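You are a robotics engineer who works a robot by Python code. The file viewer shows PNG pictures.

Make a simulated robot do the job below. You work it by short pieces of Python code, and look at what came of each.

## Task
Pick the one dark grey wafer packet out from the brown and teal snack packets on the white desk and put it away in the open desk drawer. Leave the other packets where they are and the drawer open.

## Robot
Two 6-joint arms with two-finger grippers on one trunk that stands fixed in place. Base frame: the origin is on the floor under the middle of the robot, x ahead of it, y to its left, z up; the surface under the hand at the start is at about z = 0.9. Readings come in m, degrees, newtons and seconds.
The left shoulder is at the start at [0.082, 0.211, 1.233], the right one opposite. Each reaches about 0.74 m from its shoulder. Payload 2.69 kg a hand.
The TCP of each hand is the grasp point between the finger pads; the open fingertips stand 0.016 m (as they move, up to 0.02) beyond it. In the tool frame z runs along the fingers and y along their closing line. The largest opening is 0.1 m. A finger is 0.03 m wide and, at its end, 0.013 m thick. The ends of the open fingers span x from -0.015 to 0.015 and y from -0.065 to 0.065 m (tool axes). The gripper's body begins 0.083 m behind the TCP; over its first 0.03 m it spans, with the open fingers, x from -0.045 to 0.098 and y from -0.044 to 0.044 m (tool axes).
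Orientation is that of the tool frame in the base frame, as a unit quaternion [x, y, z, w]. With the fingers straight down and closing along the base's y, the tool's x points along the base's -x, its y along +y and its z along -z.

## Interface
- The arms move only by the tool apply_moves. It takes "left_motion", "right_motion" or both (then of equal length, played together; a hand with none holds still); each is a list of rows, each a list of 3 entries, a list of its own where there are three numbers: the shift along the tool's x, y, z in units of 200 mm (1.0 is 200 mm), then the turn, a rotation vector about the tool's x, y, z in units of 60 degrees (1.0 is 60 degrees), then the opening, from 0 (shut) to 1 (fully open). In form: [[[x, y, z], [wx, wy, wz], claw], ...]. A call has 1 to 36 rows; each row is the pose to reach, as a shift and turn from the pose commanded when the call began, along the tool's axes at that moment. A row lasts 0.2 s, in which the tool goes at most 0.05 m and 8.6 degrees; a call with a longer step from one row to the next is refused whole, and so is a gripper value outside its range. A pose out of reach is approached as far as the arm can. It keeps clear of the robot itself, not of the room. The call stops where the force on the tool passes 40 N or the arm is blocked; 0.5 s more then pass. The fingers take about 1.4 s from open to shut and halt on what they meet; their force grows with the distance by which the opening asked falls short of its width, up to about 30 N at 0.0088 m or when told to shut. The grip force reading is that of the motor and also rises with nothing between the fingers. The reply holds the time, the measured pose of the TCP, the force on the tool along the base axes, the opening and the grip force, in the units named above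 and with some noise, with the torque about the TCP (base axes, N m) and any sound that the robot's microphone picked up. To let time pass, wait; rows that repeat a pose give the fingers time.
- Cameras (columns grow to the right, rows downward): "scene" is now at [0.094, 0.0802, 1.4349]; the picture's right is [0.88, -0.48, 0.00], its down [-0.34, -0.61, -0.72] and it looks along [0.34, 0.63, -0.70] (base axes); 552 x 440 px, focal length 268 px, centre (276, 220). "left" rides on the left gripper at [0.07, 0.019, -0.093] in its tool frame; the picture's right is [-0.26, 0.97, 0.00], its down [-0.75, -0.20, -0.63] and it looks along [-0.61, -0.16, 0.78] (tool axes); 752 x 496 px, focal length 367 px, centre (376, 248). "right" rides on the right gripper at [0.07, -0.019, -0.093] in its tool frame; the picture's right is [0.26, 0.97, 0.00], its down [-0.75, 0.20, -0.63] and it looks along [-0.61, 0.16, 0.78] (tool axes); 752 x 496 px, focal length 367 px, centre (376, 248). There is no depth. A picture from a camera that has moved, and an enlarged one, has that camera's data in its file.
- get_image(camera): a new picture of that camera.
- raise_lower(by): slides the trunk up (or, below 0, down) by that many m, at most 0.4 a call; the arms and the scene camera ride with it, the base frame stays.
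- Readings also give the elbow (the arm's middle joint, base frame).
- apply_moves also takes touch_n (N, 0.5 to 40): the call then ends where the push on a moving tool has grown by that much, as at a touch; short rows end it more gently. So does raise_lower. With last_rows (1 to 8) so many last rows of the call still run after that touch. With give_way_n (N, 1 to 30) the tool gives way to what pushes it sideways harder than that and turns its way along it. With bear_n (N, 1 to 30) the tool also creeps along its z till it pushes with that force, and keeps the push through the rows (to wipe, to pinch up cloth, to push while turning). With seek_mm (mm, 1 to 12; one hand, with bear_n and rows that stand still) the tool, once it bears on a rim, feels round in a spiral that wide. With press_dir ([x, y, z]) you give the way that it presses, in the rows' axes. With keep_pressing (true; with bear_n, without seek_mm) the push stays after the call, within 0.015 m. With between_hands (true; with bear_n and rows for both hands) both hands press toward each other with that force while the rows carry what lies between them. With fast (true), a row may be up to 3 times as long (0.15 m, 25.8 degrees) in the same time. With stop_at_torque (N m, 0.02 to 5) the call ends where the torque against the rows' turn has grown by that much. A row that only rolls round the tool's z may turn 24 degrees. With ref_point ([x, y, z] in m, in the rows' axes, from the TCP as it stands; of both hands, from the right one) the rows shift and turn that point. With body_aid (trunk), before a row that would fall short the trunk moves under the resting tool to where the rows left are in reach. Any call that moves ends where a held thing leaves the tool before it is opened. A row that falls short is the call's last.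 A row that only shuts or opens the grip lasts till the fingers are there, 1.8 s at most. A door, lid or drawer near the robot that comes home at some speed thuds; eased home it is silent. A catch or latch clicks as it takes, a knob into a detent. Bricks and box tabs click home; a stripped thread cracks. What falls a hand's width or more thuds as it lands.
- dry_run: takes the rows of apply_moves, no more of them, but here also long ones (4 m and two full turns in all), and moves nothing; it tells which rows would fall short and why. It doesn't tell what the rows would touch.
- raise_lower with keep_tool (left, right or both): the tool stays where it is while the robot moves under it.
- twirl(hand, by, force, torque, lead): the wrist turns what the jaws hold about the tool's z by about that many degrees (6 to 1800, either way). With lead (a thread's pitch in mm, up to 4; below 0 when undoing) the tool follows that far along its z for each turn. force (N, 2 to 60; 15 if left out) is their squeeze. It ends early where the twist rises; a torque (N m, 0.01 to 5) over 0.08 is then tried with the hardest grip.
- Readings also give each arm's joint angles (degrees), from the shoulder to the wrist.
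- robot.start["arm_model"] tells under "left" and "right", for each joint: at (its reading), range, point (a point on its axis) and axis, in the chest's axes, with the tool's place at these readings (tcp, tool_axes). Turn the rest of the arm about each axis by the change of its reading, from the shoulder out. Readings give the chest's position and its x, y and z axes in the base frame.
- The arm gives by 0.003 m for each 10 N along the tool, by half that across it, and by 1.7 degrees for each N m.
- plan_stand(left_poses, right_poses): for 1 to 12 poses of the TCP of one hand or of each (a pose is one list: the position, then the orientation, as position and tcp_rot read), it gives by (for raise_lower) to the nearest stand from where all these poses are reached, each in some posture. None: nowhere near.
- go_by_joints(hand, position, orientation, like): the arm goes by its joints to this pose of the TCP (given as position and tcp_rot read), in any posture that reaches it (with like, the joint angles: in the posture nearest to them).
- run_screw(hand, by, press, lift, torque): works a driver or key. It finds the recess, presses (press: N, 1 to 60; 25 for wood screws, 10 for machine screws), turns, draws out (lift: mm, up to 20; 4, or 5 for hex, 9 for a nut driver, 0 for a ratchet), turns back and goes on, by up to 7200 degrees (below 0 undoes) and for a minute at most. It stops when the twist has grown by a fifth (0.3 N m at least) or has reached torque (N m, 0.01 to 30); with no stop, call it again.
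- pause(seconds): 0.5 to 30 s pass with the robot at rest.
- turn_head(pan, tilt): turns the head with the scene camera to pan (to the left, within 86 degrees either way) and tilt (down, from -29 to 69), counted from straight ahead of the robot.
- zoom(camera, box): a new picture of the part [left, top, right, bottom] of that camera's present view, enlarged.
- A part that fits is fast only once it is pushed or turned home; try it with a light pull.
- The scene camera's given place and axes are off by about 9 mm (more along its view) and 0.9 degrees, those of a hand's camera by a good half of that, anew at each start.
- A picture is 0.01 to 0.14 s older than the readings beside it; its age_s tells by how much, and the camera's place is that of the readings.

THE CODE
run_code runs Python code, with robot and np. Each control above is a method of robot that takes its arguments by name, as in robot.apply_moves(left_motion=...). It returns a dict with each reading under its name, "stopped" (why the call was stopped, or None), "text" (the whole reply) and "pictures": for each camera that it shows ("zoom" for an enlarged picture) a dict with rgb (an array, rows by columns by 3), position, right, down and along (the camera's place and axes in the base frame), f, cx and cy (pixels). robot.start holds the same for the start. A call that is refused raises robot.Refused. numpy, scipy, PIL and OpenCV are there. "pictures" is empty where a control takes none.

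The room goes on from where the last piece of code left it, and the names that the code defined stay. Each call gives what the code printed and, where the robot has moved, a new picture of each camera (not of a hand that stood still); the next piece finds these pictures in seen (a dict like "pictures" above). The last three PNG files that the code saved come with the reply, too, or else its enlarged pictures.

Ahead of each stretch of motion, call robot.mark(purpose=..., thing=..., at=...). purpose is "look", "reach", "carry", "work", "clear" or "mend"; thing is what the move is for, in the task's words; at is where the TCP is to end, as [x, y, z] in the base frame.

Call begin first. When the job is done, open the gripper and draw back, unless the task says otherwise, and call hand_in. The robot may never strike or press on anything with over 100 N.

Request:
begin()

```text
The code runs in /workdir/runs/start0.
clock: 0.0
left_position: [0.181, 0.2667, 1.2949]
left_tcp_rot: [0.001, 1.0, 0.0, 0.0]
left_ft_force: [0.2, 1.0, 0.2]
left_torque: [0.01, -0.01, 0.03]
left_grip_width: 0.0998
left_grip_force: 0.0
left_joint angles: [41.1, 132.2, 0.0, 119.9, -33.1, 105.0, -145.1]
left_elbow: [0.0206, 0.4284, 1.4143]
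right_position: [0.4864, 0.0971, 1.2135]
right_tcp_rot: [0.0, 1.0, 0.0, 0.0]
right_ft_force: [0.2, -1.0, -0.4]
right_torque: [-0.02, 0.0, -0.01]
right_grip_width: 0.1001
right_grip_force: 0.0
right_joint angles: [111.5, -4.5, 0.0, 14.0, -153.5, 115.2, -146.0]
right_elbow: [0.3261, -0.0682, 1.3398]
trunk travel left (down, up): [-0.787, 0.153]
chest position: [0.0, 0.0004, 1.229]
chest axes: [[1.0, 0.0, -0.0001], [0.0, 1.0, -0.0002], [0.0001, 0.0002, 1.0]]
head pan, tilt: [61.3, 44.2]
at 0 s; pictures: scene, right, left
```

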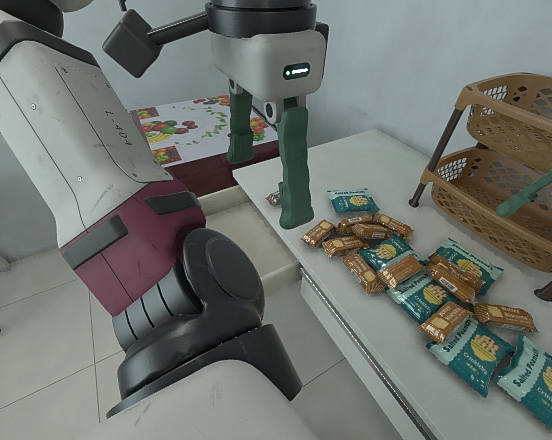

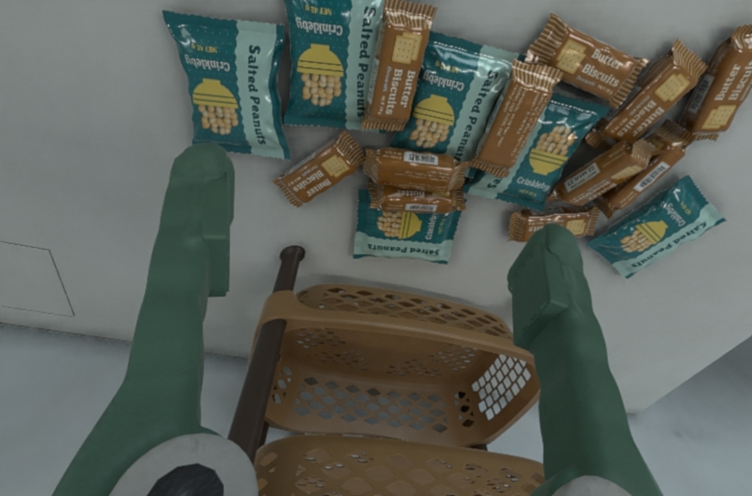

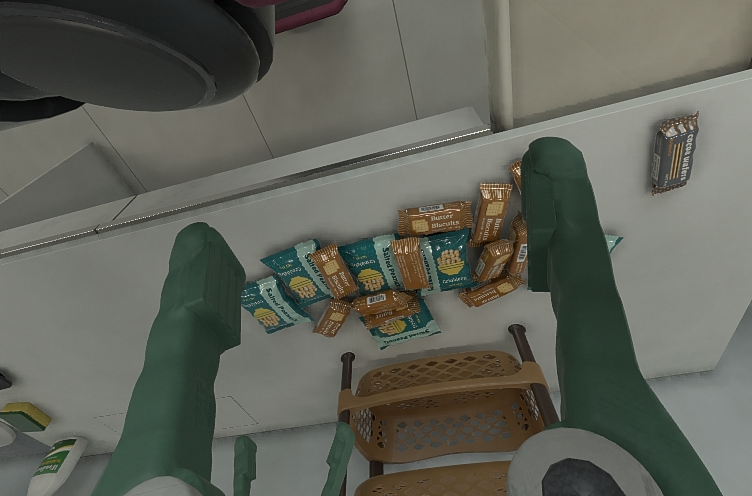

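```python
print(robot.start.keys())
print(robot.start['arm_model'])
for k,p in robot.start['pictures'].items():
    print(k,{a:b for a,b in p.items() if a!='rgb'})
z1=robot.zoom(camera='left',box=[600,70,752,220])
z2=robot.zoom(camera='scene',box=[180,130,380,310])
z3=robot.zoom(camera='left',box=[440,0,752,206])
```

```text
dict_keys(['stopped', 'text', 'clock', 'left_position', 'left_tcp_rot', 'left_ft_force', 'left_torque', 'left_grip_width', 'left_grip_force', 'left_joint angles', 'left_elbow', 'right_position', 'right_tcp_rot', 'right_ft_force', 'right_torque', 'right_grip_width', 'right_grip_force', 'right_joint angles', 'right_elbow', 'trunk travel left (down, up)', 'chest position', 'chest axes', 'head pan, tilt', 'pictures', 'arm_model'])
{'left': {'at': [41.08, 132.16, 0.0, 119.94, -33.15, 104.96, -145.06], 'range': [[-66.0, 170.0], [-23.0, 147.0], [0.0, 0.0], [2.0, 144.0], [-164.0, 164.0], [-115.0, 115.0], [-172.0, 172.0]], 'point': [[0.0699, 0.1478, 0.0001], [0.0823, 0.2106, 0.0046], [0.0584, 0.2772, 0.0539], [0.0233, 0.4273, 0.1864], [0.0866, 0.4014, 0.2281], [0.1807, 0.2661, 0.2695], [0.1807, 0.2661, 0.2145]], 'axis': [[0.0, -0.9553, -0.2957], [0.7537, -0.1943, 0.6278], [0.0, 0.0, 0.0], [0.5957, 0.6054, -0.5279], [-0.7916, 0.5536, -0.2586], [0.573, 0.8196, 0.0004], [-0.0005, -0.0001, 1.0]], 'slides': [False, False, False, False, False, False, False], 'tcp': [0.1808, 0.2662, 0.0645], 'tool_axes': [[-1.0, 0.0003, -0.0005], [0.0003, 1.0, 0.0001], [0.0005, 0.0001, -1.0]]}, 'right': {'at': [111.52, -4.47, 0.0, 14.0, -153.49, 115.16, -145.98], 'range': [[-66.0, 170.0], [-23.0, 147.0], [0.0, 0.0], [2.0, 144.0], [-164.0, 164.0], [-115.0, 115.0], [-172.0, 172.0]], 'point': [[0.0699, -0.1482, 0.0], [0.0875, -0.2048, 0.0248], [0.1621, -0.1657, 0.0435], [0.3261, -0.0669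, 0.1117], [0.3982, -0.0331, 0.1214], [0.4864, 0.0951, 0.1895], [0.4864, 0.0951, 0.1345]], 'axis': [[0.0, -0.9554, 0.2953], [0.3669, -0.2747, -0.8887], [0.0, 0.0, 0.0], [0.3433, -0.848, 0.4039], [0.7501, 0.5063, 0.4254], [-0.5595, 0.8288, 0.0001], [0.0002, 0.0003, -1.0]], 'slides': [False, False, False, False, False, False, False], 'tcp': [0.4864, 0.0952, -0.0155], 'tool_axes': [[-1.0, 0.0, -0.0002], [0.0, 1.0, 0.0003], [0.0002, 0.0003, -1.0]]}}
scene {'position': array([0.094 , 0.0802, 1.4349]), 'right': array([ 0.8769, -0.4806,  0.    ]), 'down': array([-0.3351, -0.6114, -0.7169]), 'along': array([ 0.3445,  0.6286, -0.6972]), 'f': 267.5, 'cx': 276.0, 'cy': 220.0, 'age_s': 0.017}
right {'position': array([0.4159, 0.0769, 1.3055]), 'right': array([-0.2587,  0.966 , -0.001 ]), 'down': array([0.75  , 0.2015, 0.63  ]), 'along': array([ 0.6087,  0.1622, -0.7766]), 'f': 367.3, 'cx': 376.0, 'cy': 248.0, 'age_s': 0.041}
left {'position': array([0.1119, 0.2843, 1.3875]), 'right': array([ 0.2583,  0.9661, -0.0012]), 'down': array([ 0.7501, -0.1998,  0.6304]), 'along': array([ 0.6088, -0.1637, -0.7762]), 'f': 367.3, 'cx': 376.0, 'cy': 248.0, 'age_s': 0.04}
at 0 s; pictures: 002_zoom.png, 003_zoom.png, 004_zoom.png
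```

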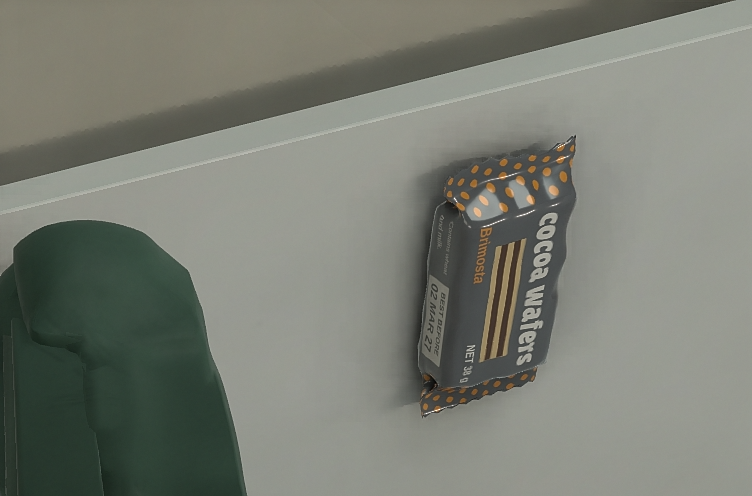

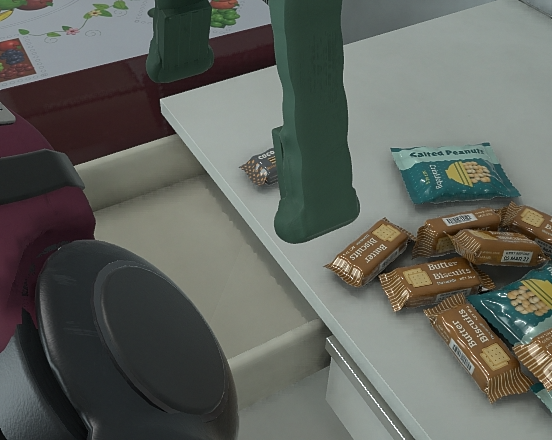

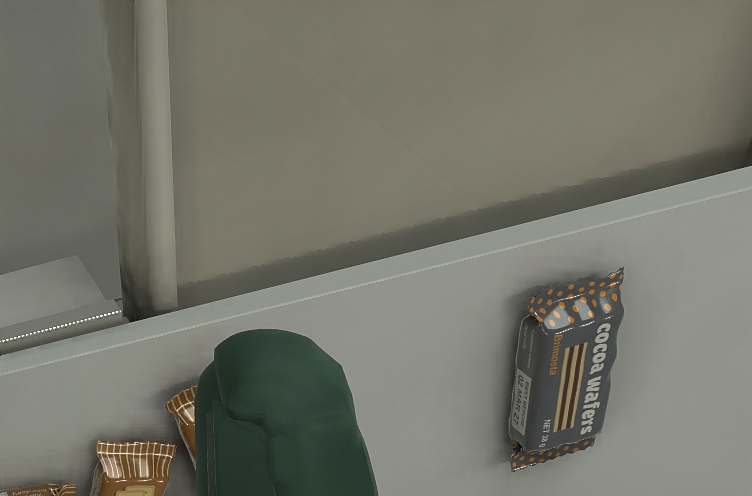

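```python
from scipy.spatial.transform import Rotation as Rot
np.set_printoptions(precision=4,suppress=True)
def ray(p,u,v):
    d=np.array(p['along'])+np.array(p['right'])*(u-p['cx'])/p['f']+np.array(p['down'])*(v-p['cy'])/p['f']
    return np.array(p['position']),d/np.linalg.norm(d)
def onz(p,u,v,z):
    o,d=ray(p,u,v); return o+d*(z-o[2])/d[2]
def tri(*rs):
    A=np.zeros((3,3));b=np.zeros(3)
    for o,d in rs:
        M=np.eye(3)-np.outer(d,d);A+=M;b+=M@o
    x=np.linalg.solve(A,b)
    return x,[round(float(np.linalg.norm(np.cross(x-o,d))),4) for o,d in rs]
def proj(p,x):
    r=np.array(x)-p['position'];a=r@p['along']
    return np.array([p['cx']+p['f']*(r@p['right'])/a,p['cy']+p['f']*(r@p['down'])/a])
P=robot.start['pictures'];S,L,R=P['scene'],P['left'],P['right']
Z1,Z2,Z3=[z['pictures']['zoom'] for z in (z1,z2,z3)]
# wafer near end
print('wafer corner', tri(ray(Z1,576,136),ray(Z2,238,166)))
# basket feet
print('basket foot', tri(ray(L,517,329),ray(S,413,204)))
print('basket foot 2', tri(ray(L,348,357),ray(R,293,254)))
print('teal corner',tri(ray(L,623,238),ray(R,724,219),ray(Z2,391,148)))
print('teal corner',tri(ray(L,381,349),ray(R,353,257),ray(S,503,270)))
for z in (0.88,0.9,0.92):
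    print(z)
    for n,(u,v) in dict(a=(576,136),b=(447,180),c=(421,417),d=(536,378)).items(): print(n,onz(Z1,u,v,z))
    print('edge',onz(Z3,0,372,z),onz(Z3,752,183,z),onz(Z2,161,98,z),onz(Z2,428,440,z))
```

```text
wafer corner (array([0.348 , 0.6087, 0.9541]), [0.0018, 0.0018])
basket foot (array([0.7059, 0.3949, 0.9484]), [0.0044, 0.0044])
basket foot 2 (array([0.7559, 0.0498, 0.921 ]), [0.001, 0.001])
teal corner (array([0.5569, 0.5775, 0.9189]), [0.0055, 0.0035, 0.0083])
teal corner (array([0.7216, 0.1347, 0.9357]), [0.0043, 0.0083, 0.0124])
0.88
a [0.3908 0.6652 0.88  ]
b [0.3972 0.6177 0.88  ]
c [0.5202 0.6301 0.88  ]
d [0.511  0.6782 0.88  ]
edge [0.3625 0.3139 0.88  ] [0.3589 0.719  0.88  ] [0.3559 0.8878 0.88  ] [0.3593 0.2599 0.88  ]
0.9
a [0.3798 0.6502 0.9   ]
b [0.3859 0.6045 0.9   ]
c [0.5041 0.6164 0.9   ]
d [0.4953 0.6626 0.9   ]
edge [0.3527 0.3127 0.9   ] [0.3492 0.7018 0.9   ] [0.3465 0.8587 0.9   ] [0.3498 0.2534 0.9   ]
0.92
a [0.3688 0.6352 0.92  ]
b [0.3747 0.5914 0.92  ]
c [0.488  0.6028 0.92  ]
d [0.4796 0.6471 0.92  ]
edge [0.3428 0.3115 0.92  ] [0.3394 0.6847 0.92  ] [0.337  0.8296 0.92  ] [0.3402 0.247  0.92  ]
at 0 s; pictures: none, as the robot has not moved
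```

```python
z4=robot.zoom(camera='scene',box=[130,130,330,330])
z5=robot.zoom(camera='left',box=[380,140,640,330])
z6=robot.zoom(camera='right',box=[450,0,752,300])
```

```text
at 0 s; pictures: 005_zoom.png, 006_zoom.png, 007_zoom.png
```

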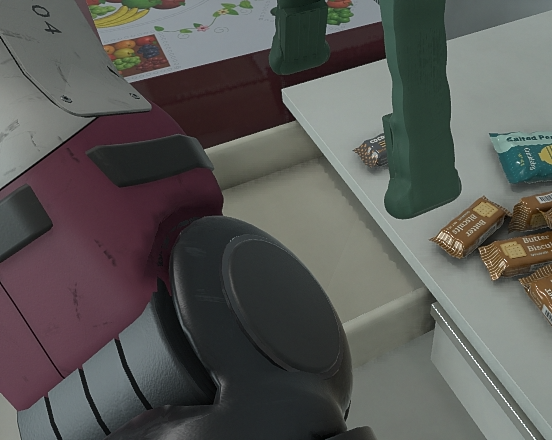

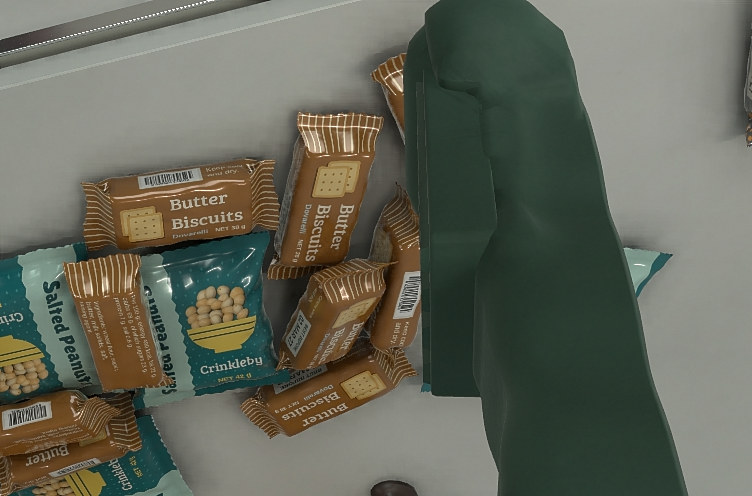

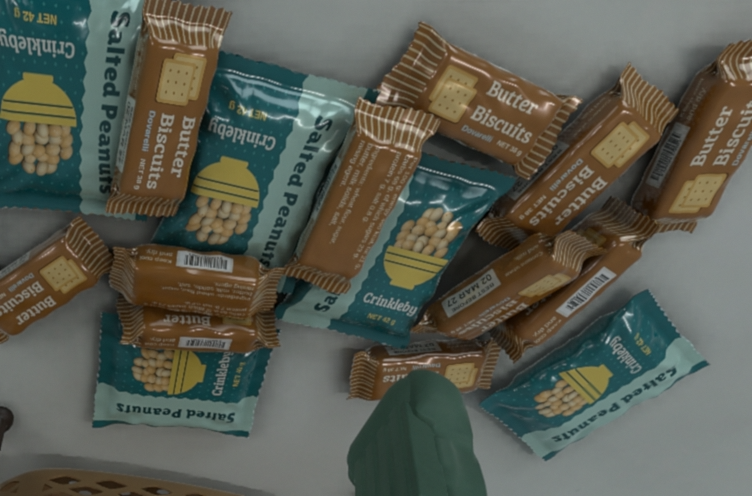

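```python
Z4,Z5,Z6=[z['pictures']['zoom'] for z in (z4,z5,z6)]
print(tri(ray(Z5,142,224),ray(Z6,453,93),ray(Z2,496,358)))
print(tri(ray(Z5,335,180),ray(Z6,620,145),ray(Z2,416,276)))
print(tri(ray(Z5,363,385),ray(Z6,461,375),ray(Z2,532,217)))
print(tri(ray(Z5,672,254),ray(Z6,709,364),ray(Z2,391,148)))
print(tri(ray(Z5,408,295),ray(Z6,586,292),ray(Z2,459,220)))
for z in (0.88,0.86,0.84):
    print(z,'near wall',onz(Z3,150,0,z),onz(Z3,162,305,z),onz(Z4,345,325,z),onz(Z4,425,290,z),'far wall',onz(Z4,210,148,z),onz(Z4,295,123,z))
for z in (0.82,0.8,0.78,0.76):
    print(z,'floor far',onz(Z4,225,190,z),onz(Z4,320,157,z),' near outer bottom',onz(Z4,353,372,z),onz(Z4,432,331,z),onz(Z3,103,0,z),onz(Z3,122,290,z))
q=[0,1,0,0]
print(robot.plan_stand(left_poses=[[0.435,0.62,0.92]+q,[0.435,0.62,1.05]+q,[0.24,0.6,0.82]+q,[0.24,0.6,1.0]+q]))
```

```text
(array([0.4399, 0.2691, 0.9362]), [0.0043, 0.0031, 0.0066])
(array([0.4385, 0.3799, 0.935 ]), [0.0054, 0.0037, 0.0084])
(array([0.6056, 0.3871, 0.9359]), [0.0054, 0.0042, 0.0091])
(array([0.5565, 0.5781, 0.9196]), [0.005, 0.0028, 0.0076])
(array([0.5188, 0.4127, 0.9509]), [0.0053, 0.0034, 0.0082])
0.88 near wall [0.1925 0.412  0.88  ] [0.3454 0.4114 0.88  ] [0.24   0.4208 0.88  ] [0.3431 0.4189 0.88  ] far wall [0.202  0.7928 0.88  ] [0.3365 0.7888 0.88  ]
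0.86 near wall [0.1957 0.417  0.86  ] [0.3546 0.4164 0.86  ] [0.2453 0.4331 0.86  ] [0.3521 0.4311 0.86  ] far wall [0.2059 0.8185 0.86  ] [0.3452 0.8143 0.86  ]
0.84 near wall [0.1989 0.422  0.84  ] [0.3638 0.4214 0.84  ] [0.2506 0.4454 0.84  ] [0.3611 0.4433 0.84  ] far wall [0.2098 0.8441 0.84  ] [0.3539 0.8399 0.84  ]
0.82 floor far [0.2034 0.7611 0.82  ] [0.3625 0.7622 0.82  ]  near outer bottom [0.2356 0.3964 0.82  ] [0.3448 0.3991 0.82  ] [0.1956 0.4029 0.82  ] [0.3563 0.4019 0.82  ]
0.8 floor far [0.2069 0.7832 0.8   ] [0.3712 0.7844 0.8   ]  near outer bottom [0.2402 0.4067 0.8   ] [0.3529 0.4095 0.8   ] [0.1985 0.407  0.8   ] [0.3649 0.4061 0.8   ]
0.78 floor far [0.2105 0.8054 0.78  ] [0.38   0.8066 0.78  ]  near outer bottom [0.2448 0.417  0.78  ] [0.3611 0.4199 0.78  ] [0.2015 0.4112 0.78  ] [0.3736 0.4102 0.78  ]
0.76 floor far [0.214  0.8275 0.76  ] [0.3887 0.8288 0.76  ]  near outer bottom [0.2494 0.4273 0.76  ] [0.3693 0.4303 0.76  ] [0.2044 0.4154 0.76  ] [0.3822 0.4144 0.76  ]
{'stopped': None, 'text': 'by: None', 'by': None, 'pictures': {}}
at 0 s; pictures: scene
```

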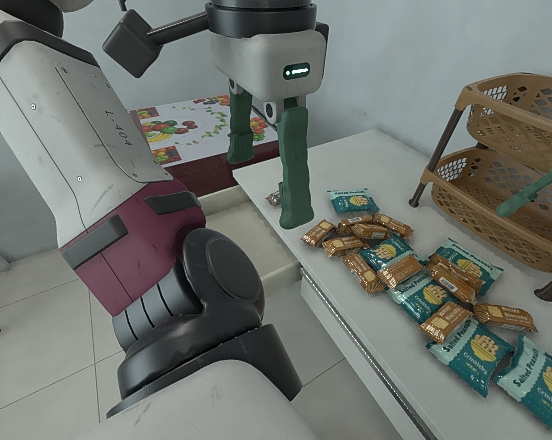

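```python
Rd=Rot.from_quat([0,1,0,0])
def ori(yaw=0,lean=0,az=None,):
    # yaw about base z; lean = fingers tilt toward azimuth az
    if az is None: az=yaw
    a=np.radians(az); ax=np.array([np.sin(a),-np.cos(a),0])
    return Rot.from_rotvec(ax*np.radians(lean))*Rot.from_euler('z',yaw,degrees=True)*Rd
print(ori(0,20).apply([0,0,1]))
def ps(*poses):
    return robot.plan_stand(left_poses=[list(map(float,p))+list(map(float,r.as_quat())) for p,r in poses])['by']
for lean in (0,10,15,20,25,30,40):
    print(lean,ps(([0.43,0.62,0.92],ori(6,lean))),ps(([0.43,0.62,1.02],ori(6,lean))),ps(([0.25,0.6,0.82],ori(6,lean))),ps(([0.25,0.6,1.0],ori(6,lean))))
```

```text
[ 0.342   0.     -0.9397]
0 None None -0.1 0.1
10 -0.1 0.0 -0.1 0.1
15 -0.1 0.0 -0.1 0.1
20 -0.1 0.0 -0.1 0.1
25 -0.1 0.0 -0.1 0.1
30 -0.1 0.0 -0.1 0.1
40 -0.1 0.0 -0.1 0.1
at 0 s; pictures: scene
```

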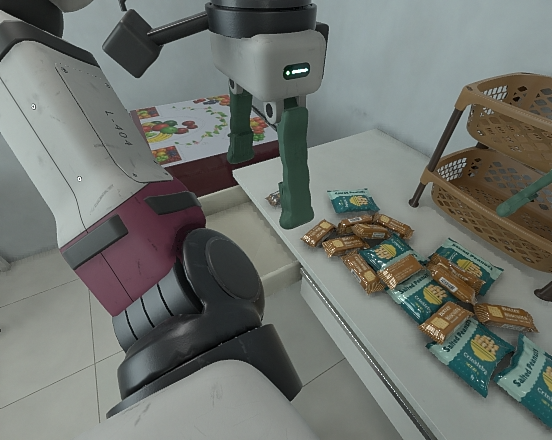

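```python
from scipy.optimize import least_squares
M=robot.start['arm_model']['left']
def fk(qd):
    Rm=Rot.identity();t=np.zeros(3);pts=[]
    for i in range(7):
        ax=np.array(M['axis'][i]);p=np.array(M['point'][i])
        pts.append(Rm.apply(p)+t)
        if np.linalg.norm(ax)<.5: continue
        r=Rot.from_rotvec(ax/np.linalg.norm(ax)*np.radians(qd[i]-M['at'][i]))
        t=t+Rm.apply(p-r.apply(p));Rm=Rm*r
    return Rm.apply(M['tcp'])+t,Rm*Rot.from_matrix(np.array(M['tool_axes']).T),np.array(pts)
idx=[0,1,3,4,5,6]
lo=np.array([M['range'][i][0] for i in idx]);hi=np.array([M['range'][i][1] for i in idx])
def full(q):
    a=np.zeros(7);a[idx]=q;return a
def ik(p,r,ch,q0=None):
    if q0 is None:q0=np.array(M['at'])
    def f(q):
        a,b,_=fk(full(q));return np.r_[a+[0,0,ch]-p,0.2*(b*r.inv()).as_rotvec()]
    s=least_squares(f,np.clip(np.array(q0)[idx],lo+.01,hi-.01),bounds=(lo,hi))
    return full(s.x),np.linalg.norm(s.fun)
from scipy.spatial.transform import Slerp
def track(p0,r0,p1,r1,c0,c1,q,n=8,show=True):
    sl=Slerp([0,1],Rot.concatenate([r0,r1]))
    for t in np.linspace(0,1,n+1)[1:]:
        p=np.array(p0)*(1-t)+np.array(p1)*t;c=c0*(1-t)+c1*t
        q,e=ik(p,sl(t),c,q)
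        if show:print(p,np.round(q),round(e,4),'elbow',fk(q)[2][3]+[0,0,c])
    return q
p0=robot.start['left_position']
q=track(p0,Rd,[0.33,0.6,1.2],ori(6,15),1.229,1.229,M['at'])
print();q=track([0.33,0.6,1.08],ori(6,15),[0.43,0.62,0.925],ori(6,15),1.109,1.109,q,4)
print();q=track([0.43,0.62,0.925],ori(6,15),[0.42,0.62,0.98],ori(6,15),1.109,1.109,q,2)
print();q=track([0.42,0.62,0.98],ori(6,15),[0.24,0.6,0.98],ori(6,15),1.109,1.109,q,4)
print();q=track([0.24,0.6,0.98],ori(6,15),[0.25,0.6,0.81],ori(6,15),1.109,1.109,q,4)
```

```text
[0.1996 0.3084 1.283 ] [  46.  117.    0.  116.  -44.  115. -139.] 0.0048 elbow [0.0676 0.4651 1.3699]
[0.2182 0.35   1.2712] [  39.  117.    0.  110.  -52.  115. -148.] 0.026 elbow [0.0715 0.4644 1.3712]
[0.2369 0.3917 1.2593] [  31.  117.    0.  101.  -60.  115. -159.] 0.041 elbow [0.0785 0.4659 1.3682]
[0.2555 0.4334 1.2474] [  25.  115.    0.   89.  -67.  115. -171.] 0.048 elbow [0.0864 0.47   1.3595]
[0.2741 0.475  1.2356] [  25.  111.    0.   84.  -75.  115. -172.] 0.0528 elbow [0.0957 0.4778 1.3416]
[0.2928 0.5167 1.2237] [  27.  106.    0.   79.  -83.  115. -172.] 0.0637 elbow [0.105  0.4837 1.3241]
[0.3114 0.5583 1.2119] [  20.  107.    0.   76.  -86.  106. -172.] 0.0772 elbow [0.1022 0.4836 1.3244]
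[0.33 0.6  1.2 ] [  13.  108.    0.   73.  -87.   95. -172.] 0.0897 elbow [0.1    0.4835 1.3245]

[0.355  0.605  1.0413] [   5.  107.    0.   74.  -87.   84. -172.] 0.0815 elbow [0.0992 0.4869 1.1938]
[0.38   0.61   1.0025] [  -1.  104.    0.   76.  -88.   74. -172.] 0.0755 elbow [0.0969 0.491  1.1791]
[0.405  0.615  0.9638] [  -1.   98.    0.   77.  -94.   70. -172.] 0.075 elbow [0.0968 0.497  1.1483]
[0.43  0.62  0.925] [   6.   88.    0.   75. -105.   72. -172.] 0.0801 elbow [0.1084 0.4985 1.102 ]

[0.425  0.62   0.9525] [   5.   92.    0.   75. -101.   72. -172.] 0.08 elbow [0.1057 0.4986 1.1228]
[0.42 0.62 0.98] [   5.   96.    0.   75.  -97.   73. -172.] 0.0808 elbow [0.1039 0.4972 1.1424]

[0.375 0.615 0.98 ] [  -6.  104.    0.   77.  -88.   70. -172.] 0.0755 elbow [0.0937 0.4919 1.1761]
[0.33 0.61 0.98] [  -9.  107.    0.   77.  -86.   73. -172.] 0.0823 elbow [0.0935 0.4889 1.1873]
[0.285 0.605 0.98 ] [ -11.  108.    0.   78.  -85.   77. -172.] 0.0992 elbow [0.0936 0.4875 1.1916]
[0.24 0.6  0.98] [ -13.  108.    0.   78.  -85.   82. -172.] 0.1218 elbow [0.0935 0.4869 1.1935]

[0.2425 0.6    0.9375] [ -25.  108.    0.   81.  -84.   68. -172.] 0.1094 elbow [0.0884 0.4887 1.1878]
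[0.245 0.6   0.895] [ -36.  108.    0.   84.  -84.   51. -172.] 0.0927 elbow [0.0821 0.49   1.1837]
[0.2475 0.6    0.8525] [ -47.  107.    0.   87.  -85.   34. -172.] 0.0727 elbow [0.0746 0.491  1.1806]
[0.25 0.6  0.81] [ -53.  105.    0.   89.  -87.   23. -172.] 0.0562 elbow [0.0618 0.4929 1.1736]
at 0 s; pictures: none, as the robot has not moved
```

```python
rng=np.random.default_rng(0)
def allik(p,r,ch,n=30):
    out=[]
    for _ in range(n):
        q,e=ik(np.array(p),r,ch,full(rng.uniform(lo,hi)))
        if e<1e-3 and not any(np.abs(q-o).max()<3 for o in out): out.append(q)
    return out
for yaw in (6,186):
  for lean in (10,20):
    for ch in (1.229,1.17,1.11):
        print(yaw,lean,ch,[np.round(q).tolist() for q in allik([0.43,0.62,0.925],ori(yaw,lean,6),ch,16)])
```

```text
6 10 1.229 [[39.0, 65.0, 0.0, 13.0, -124.0, 76.0, 131.0], [31.0, 59.0, 0.0, 48.0, 53.0, -86.0, -20.0]]
6 10 1.17 [[32.0, 64.0, 0.0, 56.0, 58.0, -94.0, -15.0], [38.0, 70.0, 0.0, 25.0, -122.0, 85.0, 138.0]]
6 10 1.11 [[36.0, 69.0, 0.0, 59.0, 60.0, -101.0, -13.0]]
6 20 1.229 [[17.0, 64.0, 0.0, 65.0, 64.0, -75.0, -12.0]]
6 20 1.17 [[17.0, 71.0, 0.0, 71.0, 70.0, -80.0, -7.0], [22.0, 73.0, 0.0, 39.0, -104.0, 76.0, 143.0]]
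6 20 1.11 [[26.0, 79.0, 0.0, 41.0, -104.0, 83.0, 146.0], [20.0, 78.0, 0.0, 73.0, 75.0, -85.0, -5.0]]
186 10 1.229 [[40.0, 65.0, 0.0, 13.0, -124.0, 75.0, -49.0]]
186 10 1.17 [[38.0, 70.0, 0.0, 25.0, -122.0, 85.0, -42.0], [32.0, 64.0, 0.0, 56.0, 58.0, -94.0, 165.0]]
186 10 1.11 [[37.0, 69.0, 0.0, 58.0, 60.0, -101.0, 167.0], [43.0, 74.0, 0.0, 27.0, -124.0, 93.0, -41.0]]
186 20 1.229 [[22.0, 67.0, 0.0, 32.0, -106.0, 69.0, -42.0], [17.0, 64.0, 0.0, 65.0, 64.0, -75.0, 168.0]]
186 20 1.17 [[22.0, 73.0, 0.0, 39.0, -104.0, 76.0, -37.0]]
186 20 1.11 [[26.0, 79.0, 0.0, 41.0, -104.0, 83.0, -34.0]]
at 0 s; pictures: none, as the robot has not moved
```

```python
rg=ori(186,17,6)
pg=np.array([0.43,0.615,0.928])
pre=pg-0.11*rg.apply([0,0,1])
q1,e=ik(pre,rg,1.229,[22,67,0,32,-106,69,-42]);print(pre,q1,e)
qa=np.array(M['at'])
for t in np.linspace(0,1,9):
    a,b,pts=fk(qa*(1-t)+q1*t);print(a+[0,0,1.229],b.apply([0,0,1]),b.apply([1,0,0]))
print();q=track(pre,rg,pg,rg,1.229,1.229,q1,3)
print();q=track(pg,rg,[0.41,0.615,0.99],rg,1.229,1.229,q,2)
print();q=track([0.41,0.615,0.99],rg,[0.24,0.6,0.98],rg,1.229,1.229,q,4)
print();q=track([0.24,0.6,0.98],rg,[0.24,0.6,0.81],rg,1.229,1.229,q,4)
```

```text
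[0.398  0.6116 1.0332] [ 14.2818  82.5791   0.      50.1429 -95.6356  81.2836 -29.6759] 7.045756152414023e-13
[0.1808 0.2662 1.2935] [ 0.0005  0.0001 -1.    ] [-1.      0.0003 -0.0005]
[0.2371 0.2868 1.3004] [ 0.1276 -0.0861 -0.9881] [-0.9391 -0.3311 -0.0925]
[0.2915 0.3165 1.3012] [ 0.2405 -0.1483 -0.9592] [-0.7545 -0.6503 -0.0886]
[0.3414 0.356  1.2921] [ 0.3347 -0.1783 -0.9253] [-0.4592 -0.8883  0.0051]
[0.3834 0.4042 1.2699] [ 0.404  -0.174  -0.8981] [-0.0887 -0.9846  0.1509]
[0.4137 0.4583 1.2322] [ 0.4407 -0.1399 -0.8867] [ 0.3013 -0.9074  0.2929]
[0.4284 0.5144 1.1788] [ 0.4374 -0.0855 -0.8952] [ 0.6436 -0.6655  0.378 ]
[0.424  0.5672 1.1112] [ 0.3881 -0.0241 -0.9213] [ 0.8745 -0.3058  0.3764]
[0.398  0.6116 1.0332] [ 0.2908  0.0306 -0.9563] [0.9511 0.1    0.2924]

[0.4087 0.6128 0.9981] [  17.   77.    0.   46. -101.   79.  -32.] 0.0 elbow [0.1442 0.4878 1.1797]
[0.4193 0.6139 0.9631] [  20.   72.    0.   40. -106.   76.  -36.] 0.0 elbow [0.1602 0.4791 1.1599]
[0.43  0.615 0.928] [  25.   67.    0.   32. -110.   73.  -41.] 0.0 elbow [0.1806 0.4674 1.1449]

[0.42  0.615 0.959] [  21.   71.    0.   39. -106.   76.  -36.] 0.0 elbow [0.1624 0.4779 1.1582]
[0.41  0.615 0.99 ] [  18.   76.    0.   45. -102.   79.  -33.] 0.0 elbow [0.1476 0.4861 1.1752]

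[0.3675 0.6112 0.9875] [ -0.  83.   0.  56. -87.  71. -30.] 0.0 elbow [0.0968 0.4976 1.1946]
[0.325  0.6075 0.985 ] [-24.  93.   0.  65. -67.  56. -32.] 0.0 elbow [0.059  0.5002 1.2417]
[0.2825 0.6038 0.9825] [-50. 104.   0.  70. -37.  42. -47.] 0.0136 elbow [0.0599 0.4937 1.2899]
[0.24 0.6  0.98] [-58. 103.   0.  69. -26.  44. -58.] 0.0338 elbow [0.0498 0.4937 1.2887]

[0.24   0.6    0.9375] [-63. 101.   0.  79. -24.  28. -61.] 0.0083 elbow [0.0398 0.4934 1.2879]
[0.24  0.6   0.895] [-42.  85.   0.  72. -61.  39. -42.] 0.0 elbow [0.0047 0.4942 1.2169]
[0.24   0.6    0.8525] [-31.  74.   0.  65. -75.  44. -41.] 0.0 elbow [0.0023 0.4855 1.1621]
[0.24 0.6  0.81] [-24.  66.   0.  57. -82.  46. -46.] 0.0 elbow [0.0102 0.4725 1.1183]
at 0 s; pictures: none, as the robot has not moved
```

```python
robot.mark(purpose='reach',thing='dark grey wafer packet',at=pre.tolist())
r=robot.go_by_joints(hand='left',position=pre.tolist(),orientation=rg.as_quat().tolist(),like=q1.tolist())
print(r['text'])
```

```text
clock: 2.8
left_position: [0.3994, 0.6117, 1.0322]
left_tcp_rot: [0.988, 0.055, 0.146, -0.009]
left_ft_force: [0.4, -0.1, 0.2]
left_torque: [0.01, -0.01, 0.03]
left_grip_width: 0.0998
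left_grip_force: 0.1
left_joint angles: [14.1, 82.7, 0.0, 50.6, -95.7, 81.4, -29.1]
left_elbow: [0.1305, 0.494, 1.2051]
right_position: [0.4867, 0.0972, 1.2133]
right_tcp_rot: [0.0, 1.0, 0.0, 0.0]
right_ft_force: [-0.2, 0.1, -0.6]
right_torque: [-0.02, -0.03, -0.01]
right_grip_width: 0.1001
right_grip_force: 0.0
right_joint angles: [111.8, -4.5, 0.0, 13.4, -153.5, 114.8, -146.1]
right_elbow: [0.3265, -0.065, 1.3388]
trunk travel left (down, up): [-0.787, 0.153]
chest position: [0.0002, 0.0003, 1.229]
chest axes: [[1.0, 0.0001, -0.0002], [-0.0001, 1.0, -0.0001], [0.0002, 0.0001, 1.0]]
head pan, tilt: [61.3, 44.2]
at 3 s; pictures: scene, left
```

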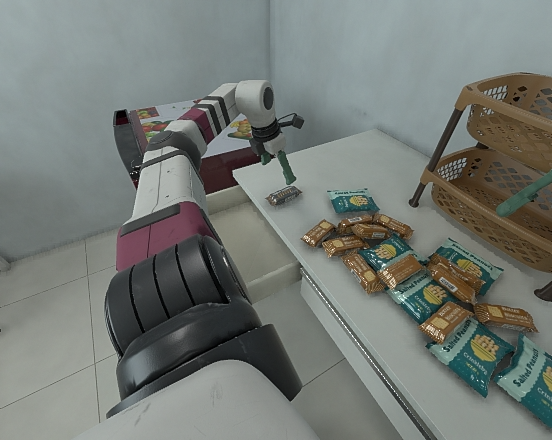

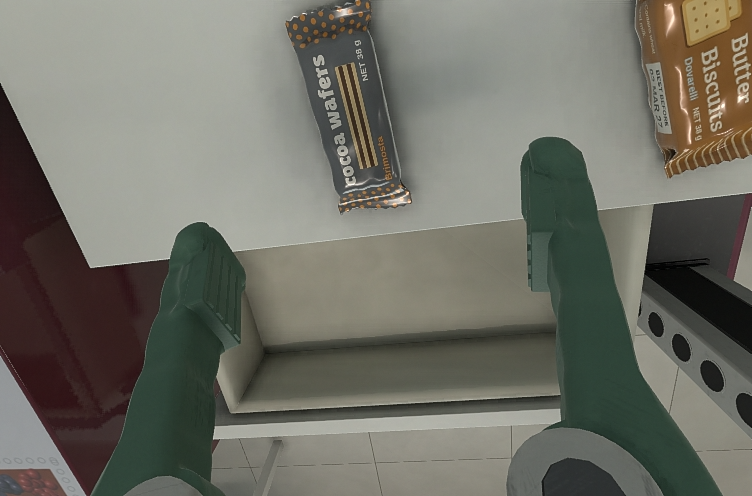

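```python
L2=seen['left'];S2=seen['scene']
Z7=robot.zoom(camera='left',box=[180,0,520,224])['pictures']['zoom']
Z8=robot.zoom(camera='scene',box=[235,150,335,230])['pictures']['zoom']
Z9=robot.zoom(camera='scene',box=[170,160,340,320])['pictures']['zoom']
```

```text
at 3 s; pictures: 041_zoom.png, 042_zoom.png, 043_zoom.png
```

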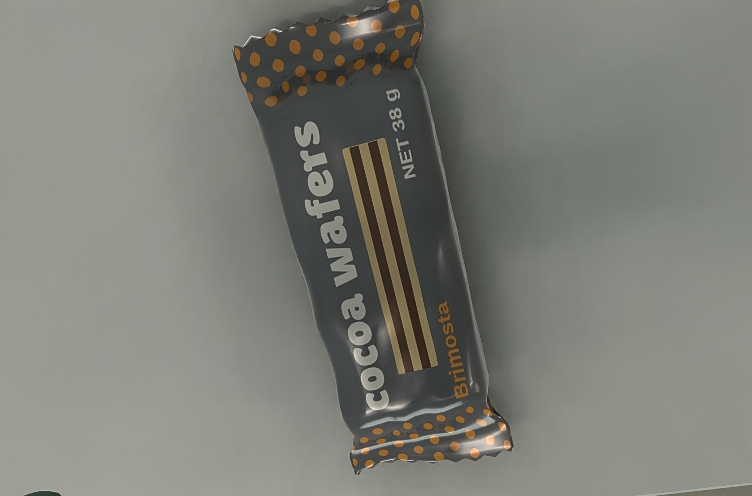

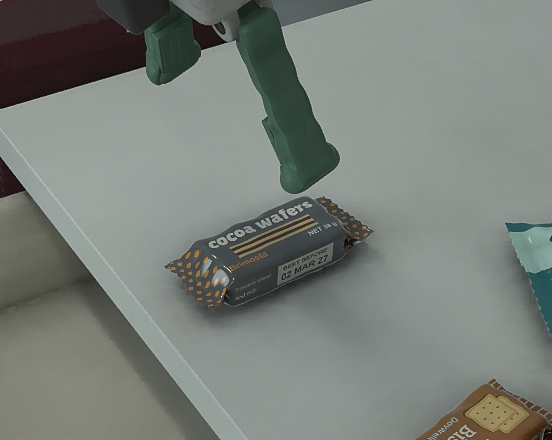

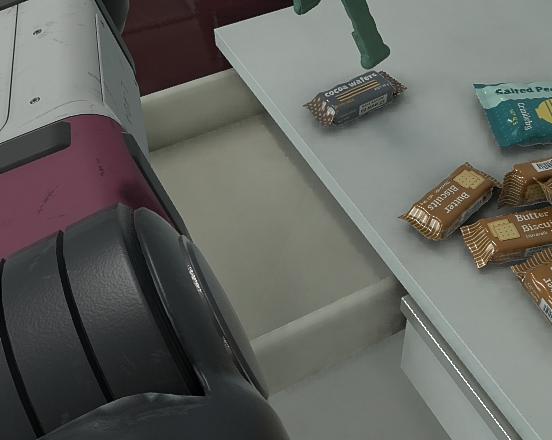

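```python
pts={'stripe nearL':((526,239),(398,375),(237,248)),
'stripe nearR':((497,247),(437,365),(242,256)),
'stripe farL':((505,355),(343,149),(309,217)),
'stripe farR':((479,362),(385,138),(317,224)),
'cor nearL':((576,136),(356,475),(164,265)),
'cor nearR':((447,180),(512,449),(212,309)),
'cor farR':((421,417),(421,-2),(374,231)),
'cor farL':((536,378),(233,47),(323,196))}
for k,(a,b,c) in pts.items():
    print(k,tri(ray(Z1,*a),ray(Z7,*b)),tri(ray(Z7,*b),ray(Z8,*c)))
print('desk corner',tri(ray(L2,90,267),ray(Z9,215,28)))
for z in (0.9,0.91,0.92): print(z,'desk edge',onz(L2,90,267,z),onz(L2,752,193,z),onz(Z3,752,183,z))
for z in (0.89,0.88,0.87,0.86):
    print(z,'front inner top',onz(L2,235,405,z),onz(L2,558,387,z),'front panel',onz(L2,214,432,z),onz(L2,560,416,z),'near wall',onz(L2,643,208,z),onz(L2,632,310,z))
for z in (0.82,0.8,0.78):
    print(z,'floor',onz(L2,265,350,z),onz(L2,555,328,z),onz(Z9,150,152,z),onz(Z9,265,113,z))
# finger check in scene camera
T=np.array(r['left_position']);Rr=Rot.from_quat(r['left_tcp_rot'])
for s in (1,-1): print(proj(Z8,T+Rr.apply([0,s*0.057,0.016])),proj(L2,T+Rr.apply([0,s*0.057,0.016])))
```

```text
stripe nearL (array([0.4052, 0.6262, 0.9243]), [0.0024, 0.0024]) (array([0.403 , 0.6289, 0.9265]), [0.0015, 0.0015])
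stripe nearR (array([0.4063, 0.6158, 0.9238]), [0.0021, 0.0021]) (array([0.4028, 0.6192, 0.9273]), [0.0034, 0.0034])
stripe farL (array([0.4614, 0.6318, 0.9217]), [0.002, 0.002]) (array([0.4564, 0.6355, 0.9237]), [0.0043, 0.0043])
stripe farR (array([0.4621, 0.6213, 0.922 ]), [0.0017, 0.0017]) (array([0.4562, 0.6249, 0.9262]), [0.0052, 0.0052])
cor nearL (array([0.3742, 0.646 , 0.9088]), [0.0024, 0.0024]) (array([0.3705, 0.6503, 0.9105]), [0.0036, 0.0036])
cor nearR (array([0.3778, 0.5984, 0.9125]), [0.0023, 0.0023]) (array([0.3744, 0.602 , 0.9143]), [0.003, 0.003])
cor farR (array([0.4916, 0.6086, 0.9134]), [0.0021, 0.0021]) (array([0.4847, 0.6116, 0.9205]), [0.0043, 0.0043])
cor farL (array([0.4895, 0.6588, 0.9063]), [0.0013, 0.0013]) (array([0.483 , 0.661 , 0.9123]), [0.0053, 0.0053])
desk corner (array([0.3484, 0.8648, 0.8942]), [0.0013, 0.0013])
0.9 desk edge [0.3513 0.8568 0.9   ] [0.3538 0.3891 0.9   ] [0.3492 0.7018 0.9   ]
0.91 desk edge [0.355 0.846 0.91 ] [0.3574 0.3976 0.91  ] [0.3443 0.6933 0.91  ]
0.92 desk edge [0.3587 0.8353 0.92  ] [0.361  0.4061 0.92  ] [0.3394 0.6847 0.92  ]
0.89 front inner top [0.1929 0.7873 0.89  ] [0.1951 0.4946 0.89  ] front panel [0.1594 0.8198 0.89  ] [0.162  0.4916 0.89  ] near wall [0.3479 0.4461 0.89  ] [0.2669 0.4441 0.89  ]
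0.88 front inner top [0.1831 0.7949 0.88  ] [0.1854 0.4906 0.88  ] front panel [0.1483 0.8286 0.88  ] [0.1509 0.4875 0.88  ] near wall [0.3442 0.4402 0.88  ] [0.26   0.4381 0.88  ]
0.87 front inner top [0.1733 0.8025 0.87  ] [0.1756 0.4866 0.87  ] front panel [0.1372 0.8375 0.87  ] [0.1399 0.4833 0.87  ] near wall [0.3405 0.4343 0.87  ] [0.2531 0.4321 0.87  ]
0.86 front inner top [0.1635 0.81   0.86  ] [0.1659 0.4826 0.86  ] front panel [0.126  0.8463 0.86  ] [0.1289 0.4792 0.86  ] near wall [0.3368 0.4284 0.86  ] [0.2462 0.4262 0.86  ]
0.82 floor [0.2016 0.7812 0.82  ] [0.204  0.4727 0.82  ] [0.212  0.7625 0.82  ] [0.3662 0.7619 0.82  ]
0.8 floor [0.1868 0.7927 0.8   ] [0.1893 0.4651 0.8   ] [0.2158 0.7846 0.8   ] [0.375  0.7841 0.8   ]
0.78 floor [0.172  0.8042 0.78  ] [0.1746 0.4575 0.78  ] [0.2196 0.8068 0.78  ] [0.3839 0.8063 0.78  ]
[329.4639 181.0817] [537.6319 174.6843]
[194.6049  73.7206] [230.2573 244.4745]
at 3 s; pictures: none, as the robot has not moved
```

```python
c=np.mean([onz(Z7,*pts[k][1],0.911) for k in pts if k.startswith('cor')],0);print(c)
print(onz(Z7,302,270,0.915),onz(Z7,462,240,0.915))
def rows(pc,rc,poses):
    return [[(rc.inv().apply(np.array(p)-pc)/0.2).tolist(),(np.degrees((rc.inv()*r_).as_rotvec())/60).tolist(),float(g)] for p,r_,g in poses]
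def sm(t): return t*t*(3-2*t)
def brief(r):
    for k in ('stopped','clock','left_position','left_tcp_rot','left_ft_force','left_torque','left_grip_width','left_grip_force','left_joint angles','chest position'): print(k,r[k])
    for k in r:
        if 'sound' in k or 'heard' in k: print(k,r[k])
pg=np.array([0.4295,0.6275,0.925])
p1=pg-0.02*rg.apply([0,0,1])
robot.mark(purpose='reach',thing='dark grey wafer packet',at=pg.tolist())
n=6
poses=[(pre+(p1-pre)*sm(t),rg,1-0.22*min(1,t*1.5)) for t in np.arange(1,n+1)/n]
r=robot.apply_moves(left_motion=rows(pre,rg,poses));brief(r)
```

```text
[0.4319 0.6292 0.911 ]
[0.4334 0.651  0.915 ] [0.4349 0.6072 0.915 ]
stopped None
clock 4.6
left_position [0.4241, 0.6269, 0.9438]
left_tcp_rot [0.988, 0.053, 0.148, -0.01]
left_ft_force [-0.5, -0.4, 2.2]
left_torque [0.09, 0.04, 0.06]
left_grip_width 0.0775
left_grip_force 0.1
left_joint angles [25.4, 69.0, 0.0, 30.7, -109.3, 74.1, -42.0]
chest position [-0.0007, -0.0007, 1.2279]
at 5 s; pictures: scene, left
```

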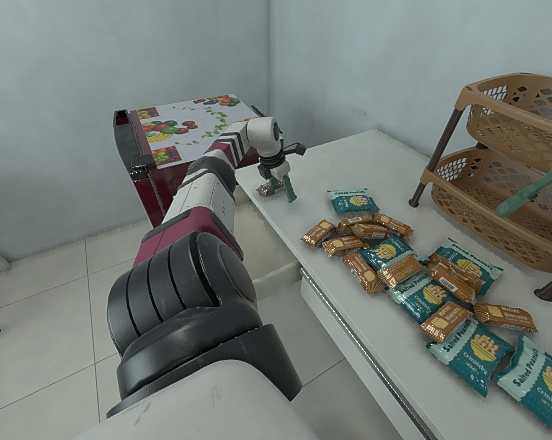

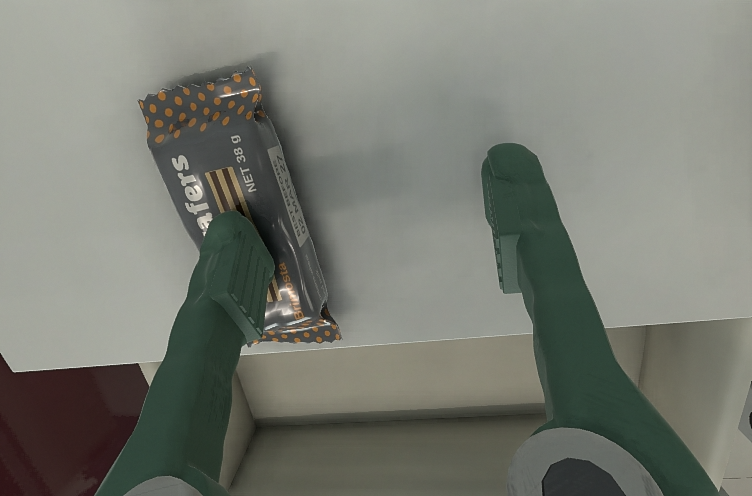

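```python
print(r['text'])
L3=seen['left'];S3=seen['scene']
Z10=robot.zoom(camera='scene',box=[235,150,335,230])['pictures']['zoom']
Z11=robot.zoom(camera='left',box=[40,50,500,360])['pictures']['zoom']
for k,uv in dict(farL=(139,101),farR=(251,67),nearR=(341,338),nearL=(247,346)).items(): print(k,onz(L3,*uv,0.911))
print('stripe far',onz(L3,205,173,0.923),onz(L3,233,167,0.923))
print('desk corner',onz(L3,14,372,0.9),tri(ray(L3,14,372),ray(L2,90,267)))
```

```text
clock: 4.6
left_position: [0.4241, 0.6269, 0.9438]
left_tcp_rot: [0.988, 0.053, 0.148, -0.01]
left_ft_force: [-0.5, -0.4, 2.2]
left_torque: [0.09, 0.04, 0.06]
left_grip_width: 0.0775
left_grip_force: 0.1
left_joint angles: [25.4, 69.0, 0.0, 30.7, -109.3, 74.1, -42.0]
left_elbow: [0.1806, 0.4724, 1.1559]
right_position: [0.4859, 0.0967, 1.2137]
right_tcp_rot: [0.0, 1.0, 0.0, 0.0]
right_ft_force: [-0.1, -0.6, -0.2]
right_torque: [0.0, 0.0, 0.01]
right_grip_width: 0.1001
right_grip_force: 0.0
right_joint angles: [111.6, -4.5, 0.0, 13.9, -153.5, 115.1, -146.0]
right_elbow: [0.327, -0.0674, 1.3406]
left joints allow a turn about the tool's z of: [130.0, -210.0]
trunk travel left (down, up): [-0.787, 0.153]
chest position: [-0.0007, -0.0007, 1.2279]
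chest axes: [[1.0, 0.0, 0.0003], [0.0, 1.0, 0.0003], [-0.0003, -0.0003, 1.0]]
head pan, tilt: [61.3, 44.2]
farL [0.4786 0.7131 0.911 ]
farR [0.4835 0.6664 0.911 ]
nearR [0.3645 0.6546 0.911 ]
nearL [0.3637 0.7024 0.911 ]
stripe far [0.4503 0.6889 0.923 ] [0.4511 0.6776 0.923 ]
desk corner [0.3488 0.8574 0.9   ] (array([0.3523, 0.8518, 0.904 ]), [0.0007, 0.0007])
at 5 s; pictures: 046_zoom.png, 047_zoom.png
```

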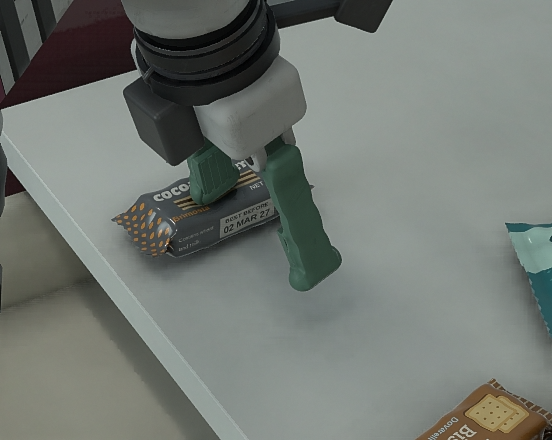

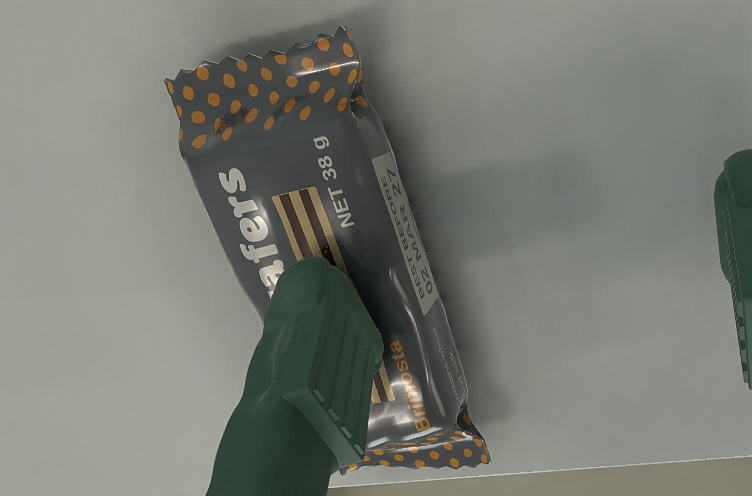

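```python
cn=np.array([0.4232,0.6838,0.912])
qn=np.array(r['left_joint angles'])
def ori2(lean,side,yaw=5.6):
    # side: fingers tilt toward +y (about packet's long axis)
    return Rot.from_euler('z',yaw,degrees=True)*Rot.from_euler('x',side,degrees=True)*ori(180,lean,0)
for ch in (1.229,1.18,1.13):
  for lean in (17,25,30,35,40):
    for side in (0,5,10):
        rr=ori2(lean,side);p=cn-0.014*rr.apply([0,0,1])
        q,e=ik(p,rr,ch,qn);print(ch,lean,side,np.round(q),round(e,4))
```

```text
1.229 17 0 [  38.   68.    0.    2. -112.   64.  -64.] 0.021
1.229 17 5 [  40.   67.    0.    2. -116.   62.  -63.] 0.0107
1.229 17 10 [  41.   66.    0.    2. -120.   60.  -62.] 0.0008
1.229 25 0 [  34.   67.    0.    2. -100.   62.  -70.] 0.0113
1.229 25 5 [  35.   67.    0.    2. -103.   59.  -70.] 0.0011
1.229 25 10 [  23.   68.    0.   22. -104.   57.  -56.] 0.0
1.229 30 0 [ 31.  67.   0.   2. -91.  60. -74.] 0.0063
1.229 30 5 [ 24.  67.   0.  14. -92.  57. -67.] 0.0
1.229 30 10 [ 16.  68.   0.  27. -95.  53. -58.] 0.0
1.229 35 0 [ 28.  66.   0.   2. -83.  59. -79.] 0.0022
1.229 35 5 [ 17.  67.   0.  20. -83.  54. -68.] 0.0
1.229 35 10 [ 11.  67.   0.  31. -86.  48. -61.] 0.0
1.229 40 0 [ 23.  65.   0.   7. -74.  57. -81.] 0.0
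1.229 40 5 [ 12.  66.   0.  24. -74.  50. -72.] 0.0
1.229 40 10 [  7.  67.   0.  33. -77.  43. -67.] 0.0
1.18 17 0 [  44.   72.    0.    2. -117.   71.  -62.] 0.0148
1.18 17 5 [  45.   71.    0.    2. -121.   68.  -62.] 0.0045
1.18 17 10 [  35.   71.    0.   19. -119.   70.  -52.] 0.0
1.18 25 0 [  39.   72.    0.    2. -104.   68.  -67.] 0.0044
1.18 25 5 [  28.   72.    0.   18. -102.   67.  -58.] 0.0
1.18 25 10 [  21.   73.    0.   31. -103.   63.  -49.] 0.0
1.18 30 0 [ 32.  71.   0.   7. -94.  67. -68.] 0.0
1.18 30 5 [ 20.  73.   0.  25. -92.  62. -57.] 0.0
1.18 30 10 [ 14.  74.   0.  35. -94.  57. -50.] 0.0
1.18 35 0 [ 21.  72.   0.  18. -83.  63. -65.] 0.0
1.18 35 5 [ 13.  73.   0.  30. -83.  57. -58.] 0.0
1.18 35 10 [  8.  74.   0.  39. -85.  51. -53.] 0.0
1.18 40 0 [ 14.  71.   0.  24. -73.  58. -66.] 0.0
1.18 40 5 [  7.  72.   0.  34. -74.  51. -62.] 0.0
1.18 40 10 [  3.  74.   0.  41. -76.  46. -57.] 0.0
1.13 17 0 [  50.   75.    0.    2. -122.   76.  -61.] 0.0119
1.13 17 5 [  52.   75.    0.    2. -127.   74.  -61.] 0.0015
1.13 17 10 [  36.   76.    0.   24. -120.   77.  -49.] 0.0
1.13 25 0 [  45.   76.    0.    2. -110.   74.  -65.] 0.0009
1.13 25 5 [  29.   77.    0.   23. -103.   72.  -53.] 0.0
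1.13 25 10 [  22.   78.    0.   34. -102.   69.  -46.] 0.0
1.13 30 0 [ 29.  77.   0.  17. -94.  72. -59.] 0.0
1.13 30 5 [ 20.  78.   0.  30. -92.  67. -52.] 0.0
1.13 30 10 [ 14.  80.   0.  39. -93.  62. -46.] 0.0
1.13 35 0 [ 19.  77.   0.  25. -82.  67. -58.] 0.0
1.13 35 5 [ 12.  79.   0.  35. -82.  61. -53.] 0.0
1.13 35 10 [  7.  81.   0.  43. -83.  55. -48.] 0.0
1.13 40 0 [ 11.  77.   0.  31. -72.  61. -59.] 0.0
1.13 40 5 [  5.  79.   0.  39. -72.  54. -55.] 0.0
1.13 40 10 [  0.  81.   0.  46. -74.  48. -52.] 0.0
at 5 s; pictures: none, as the robot has not moved
```

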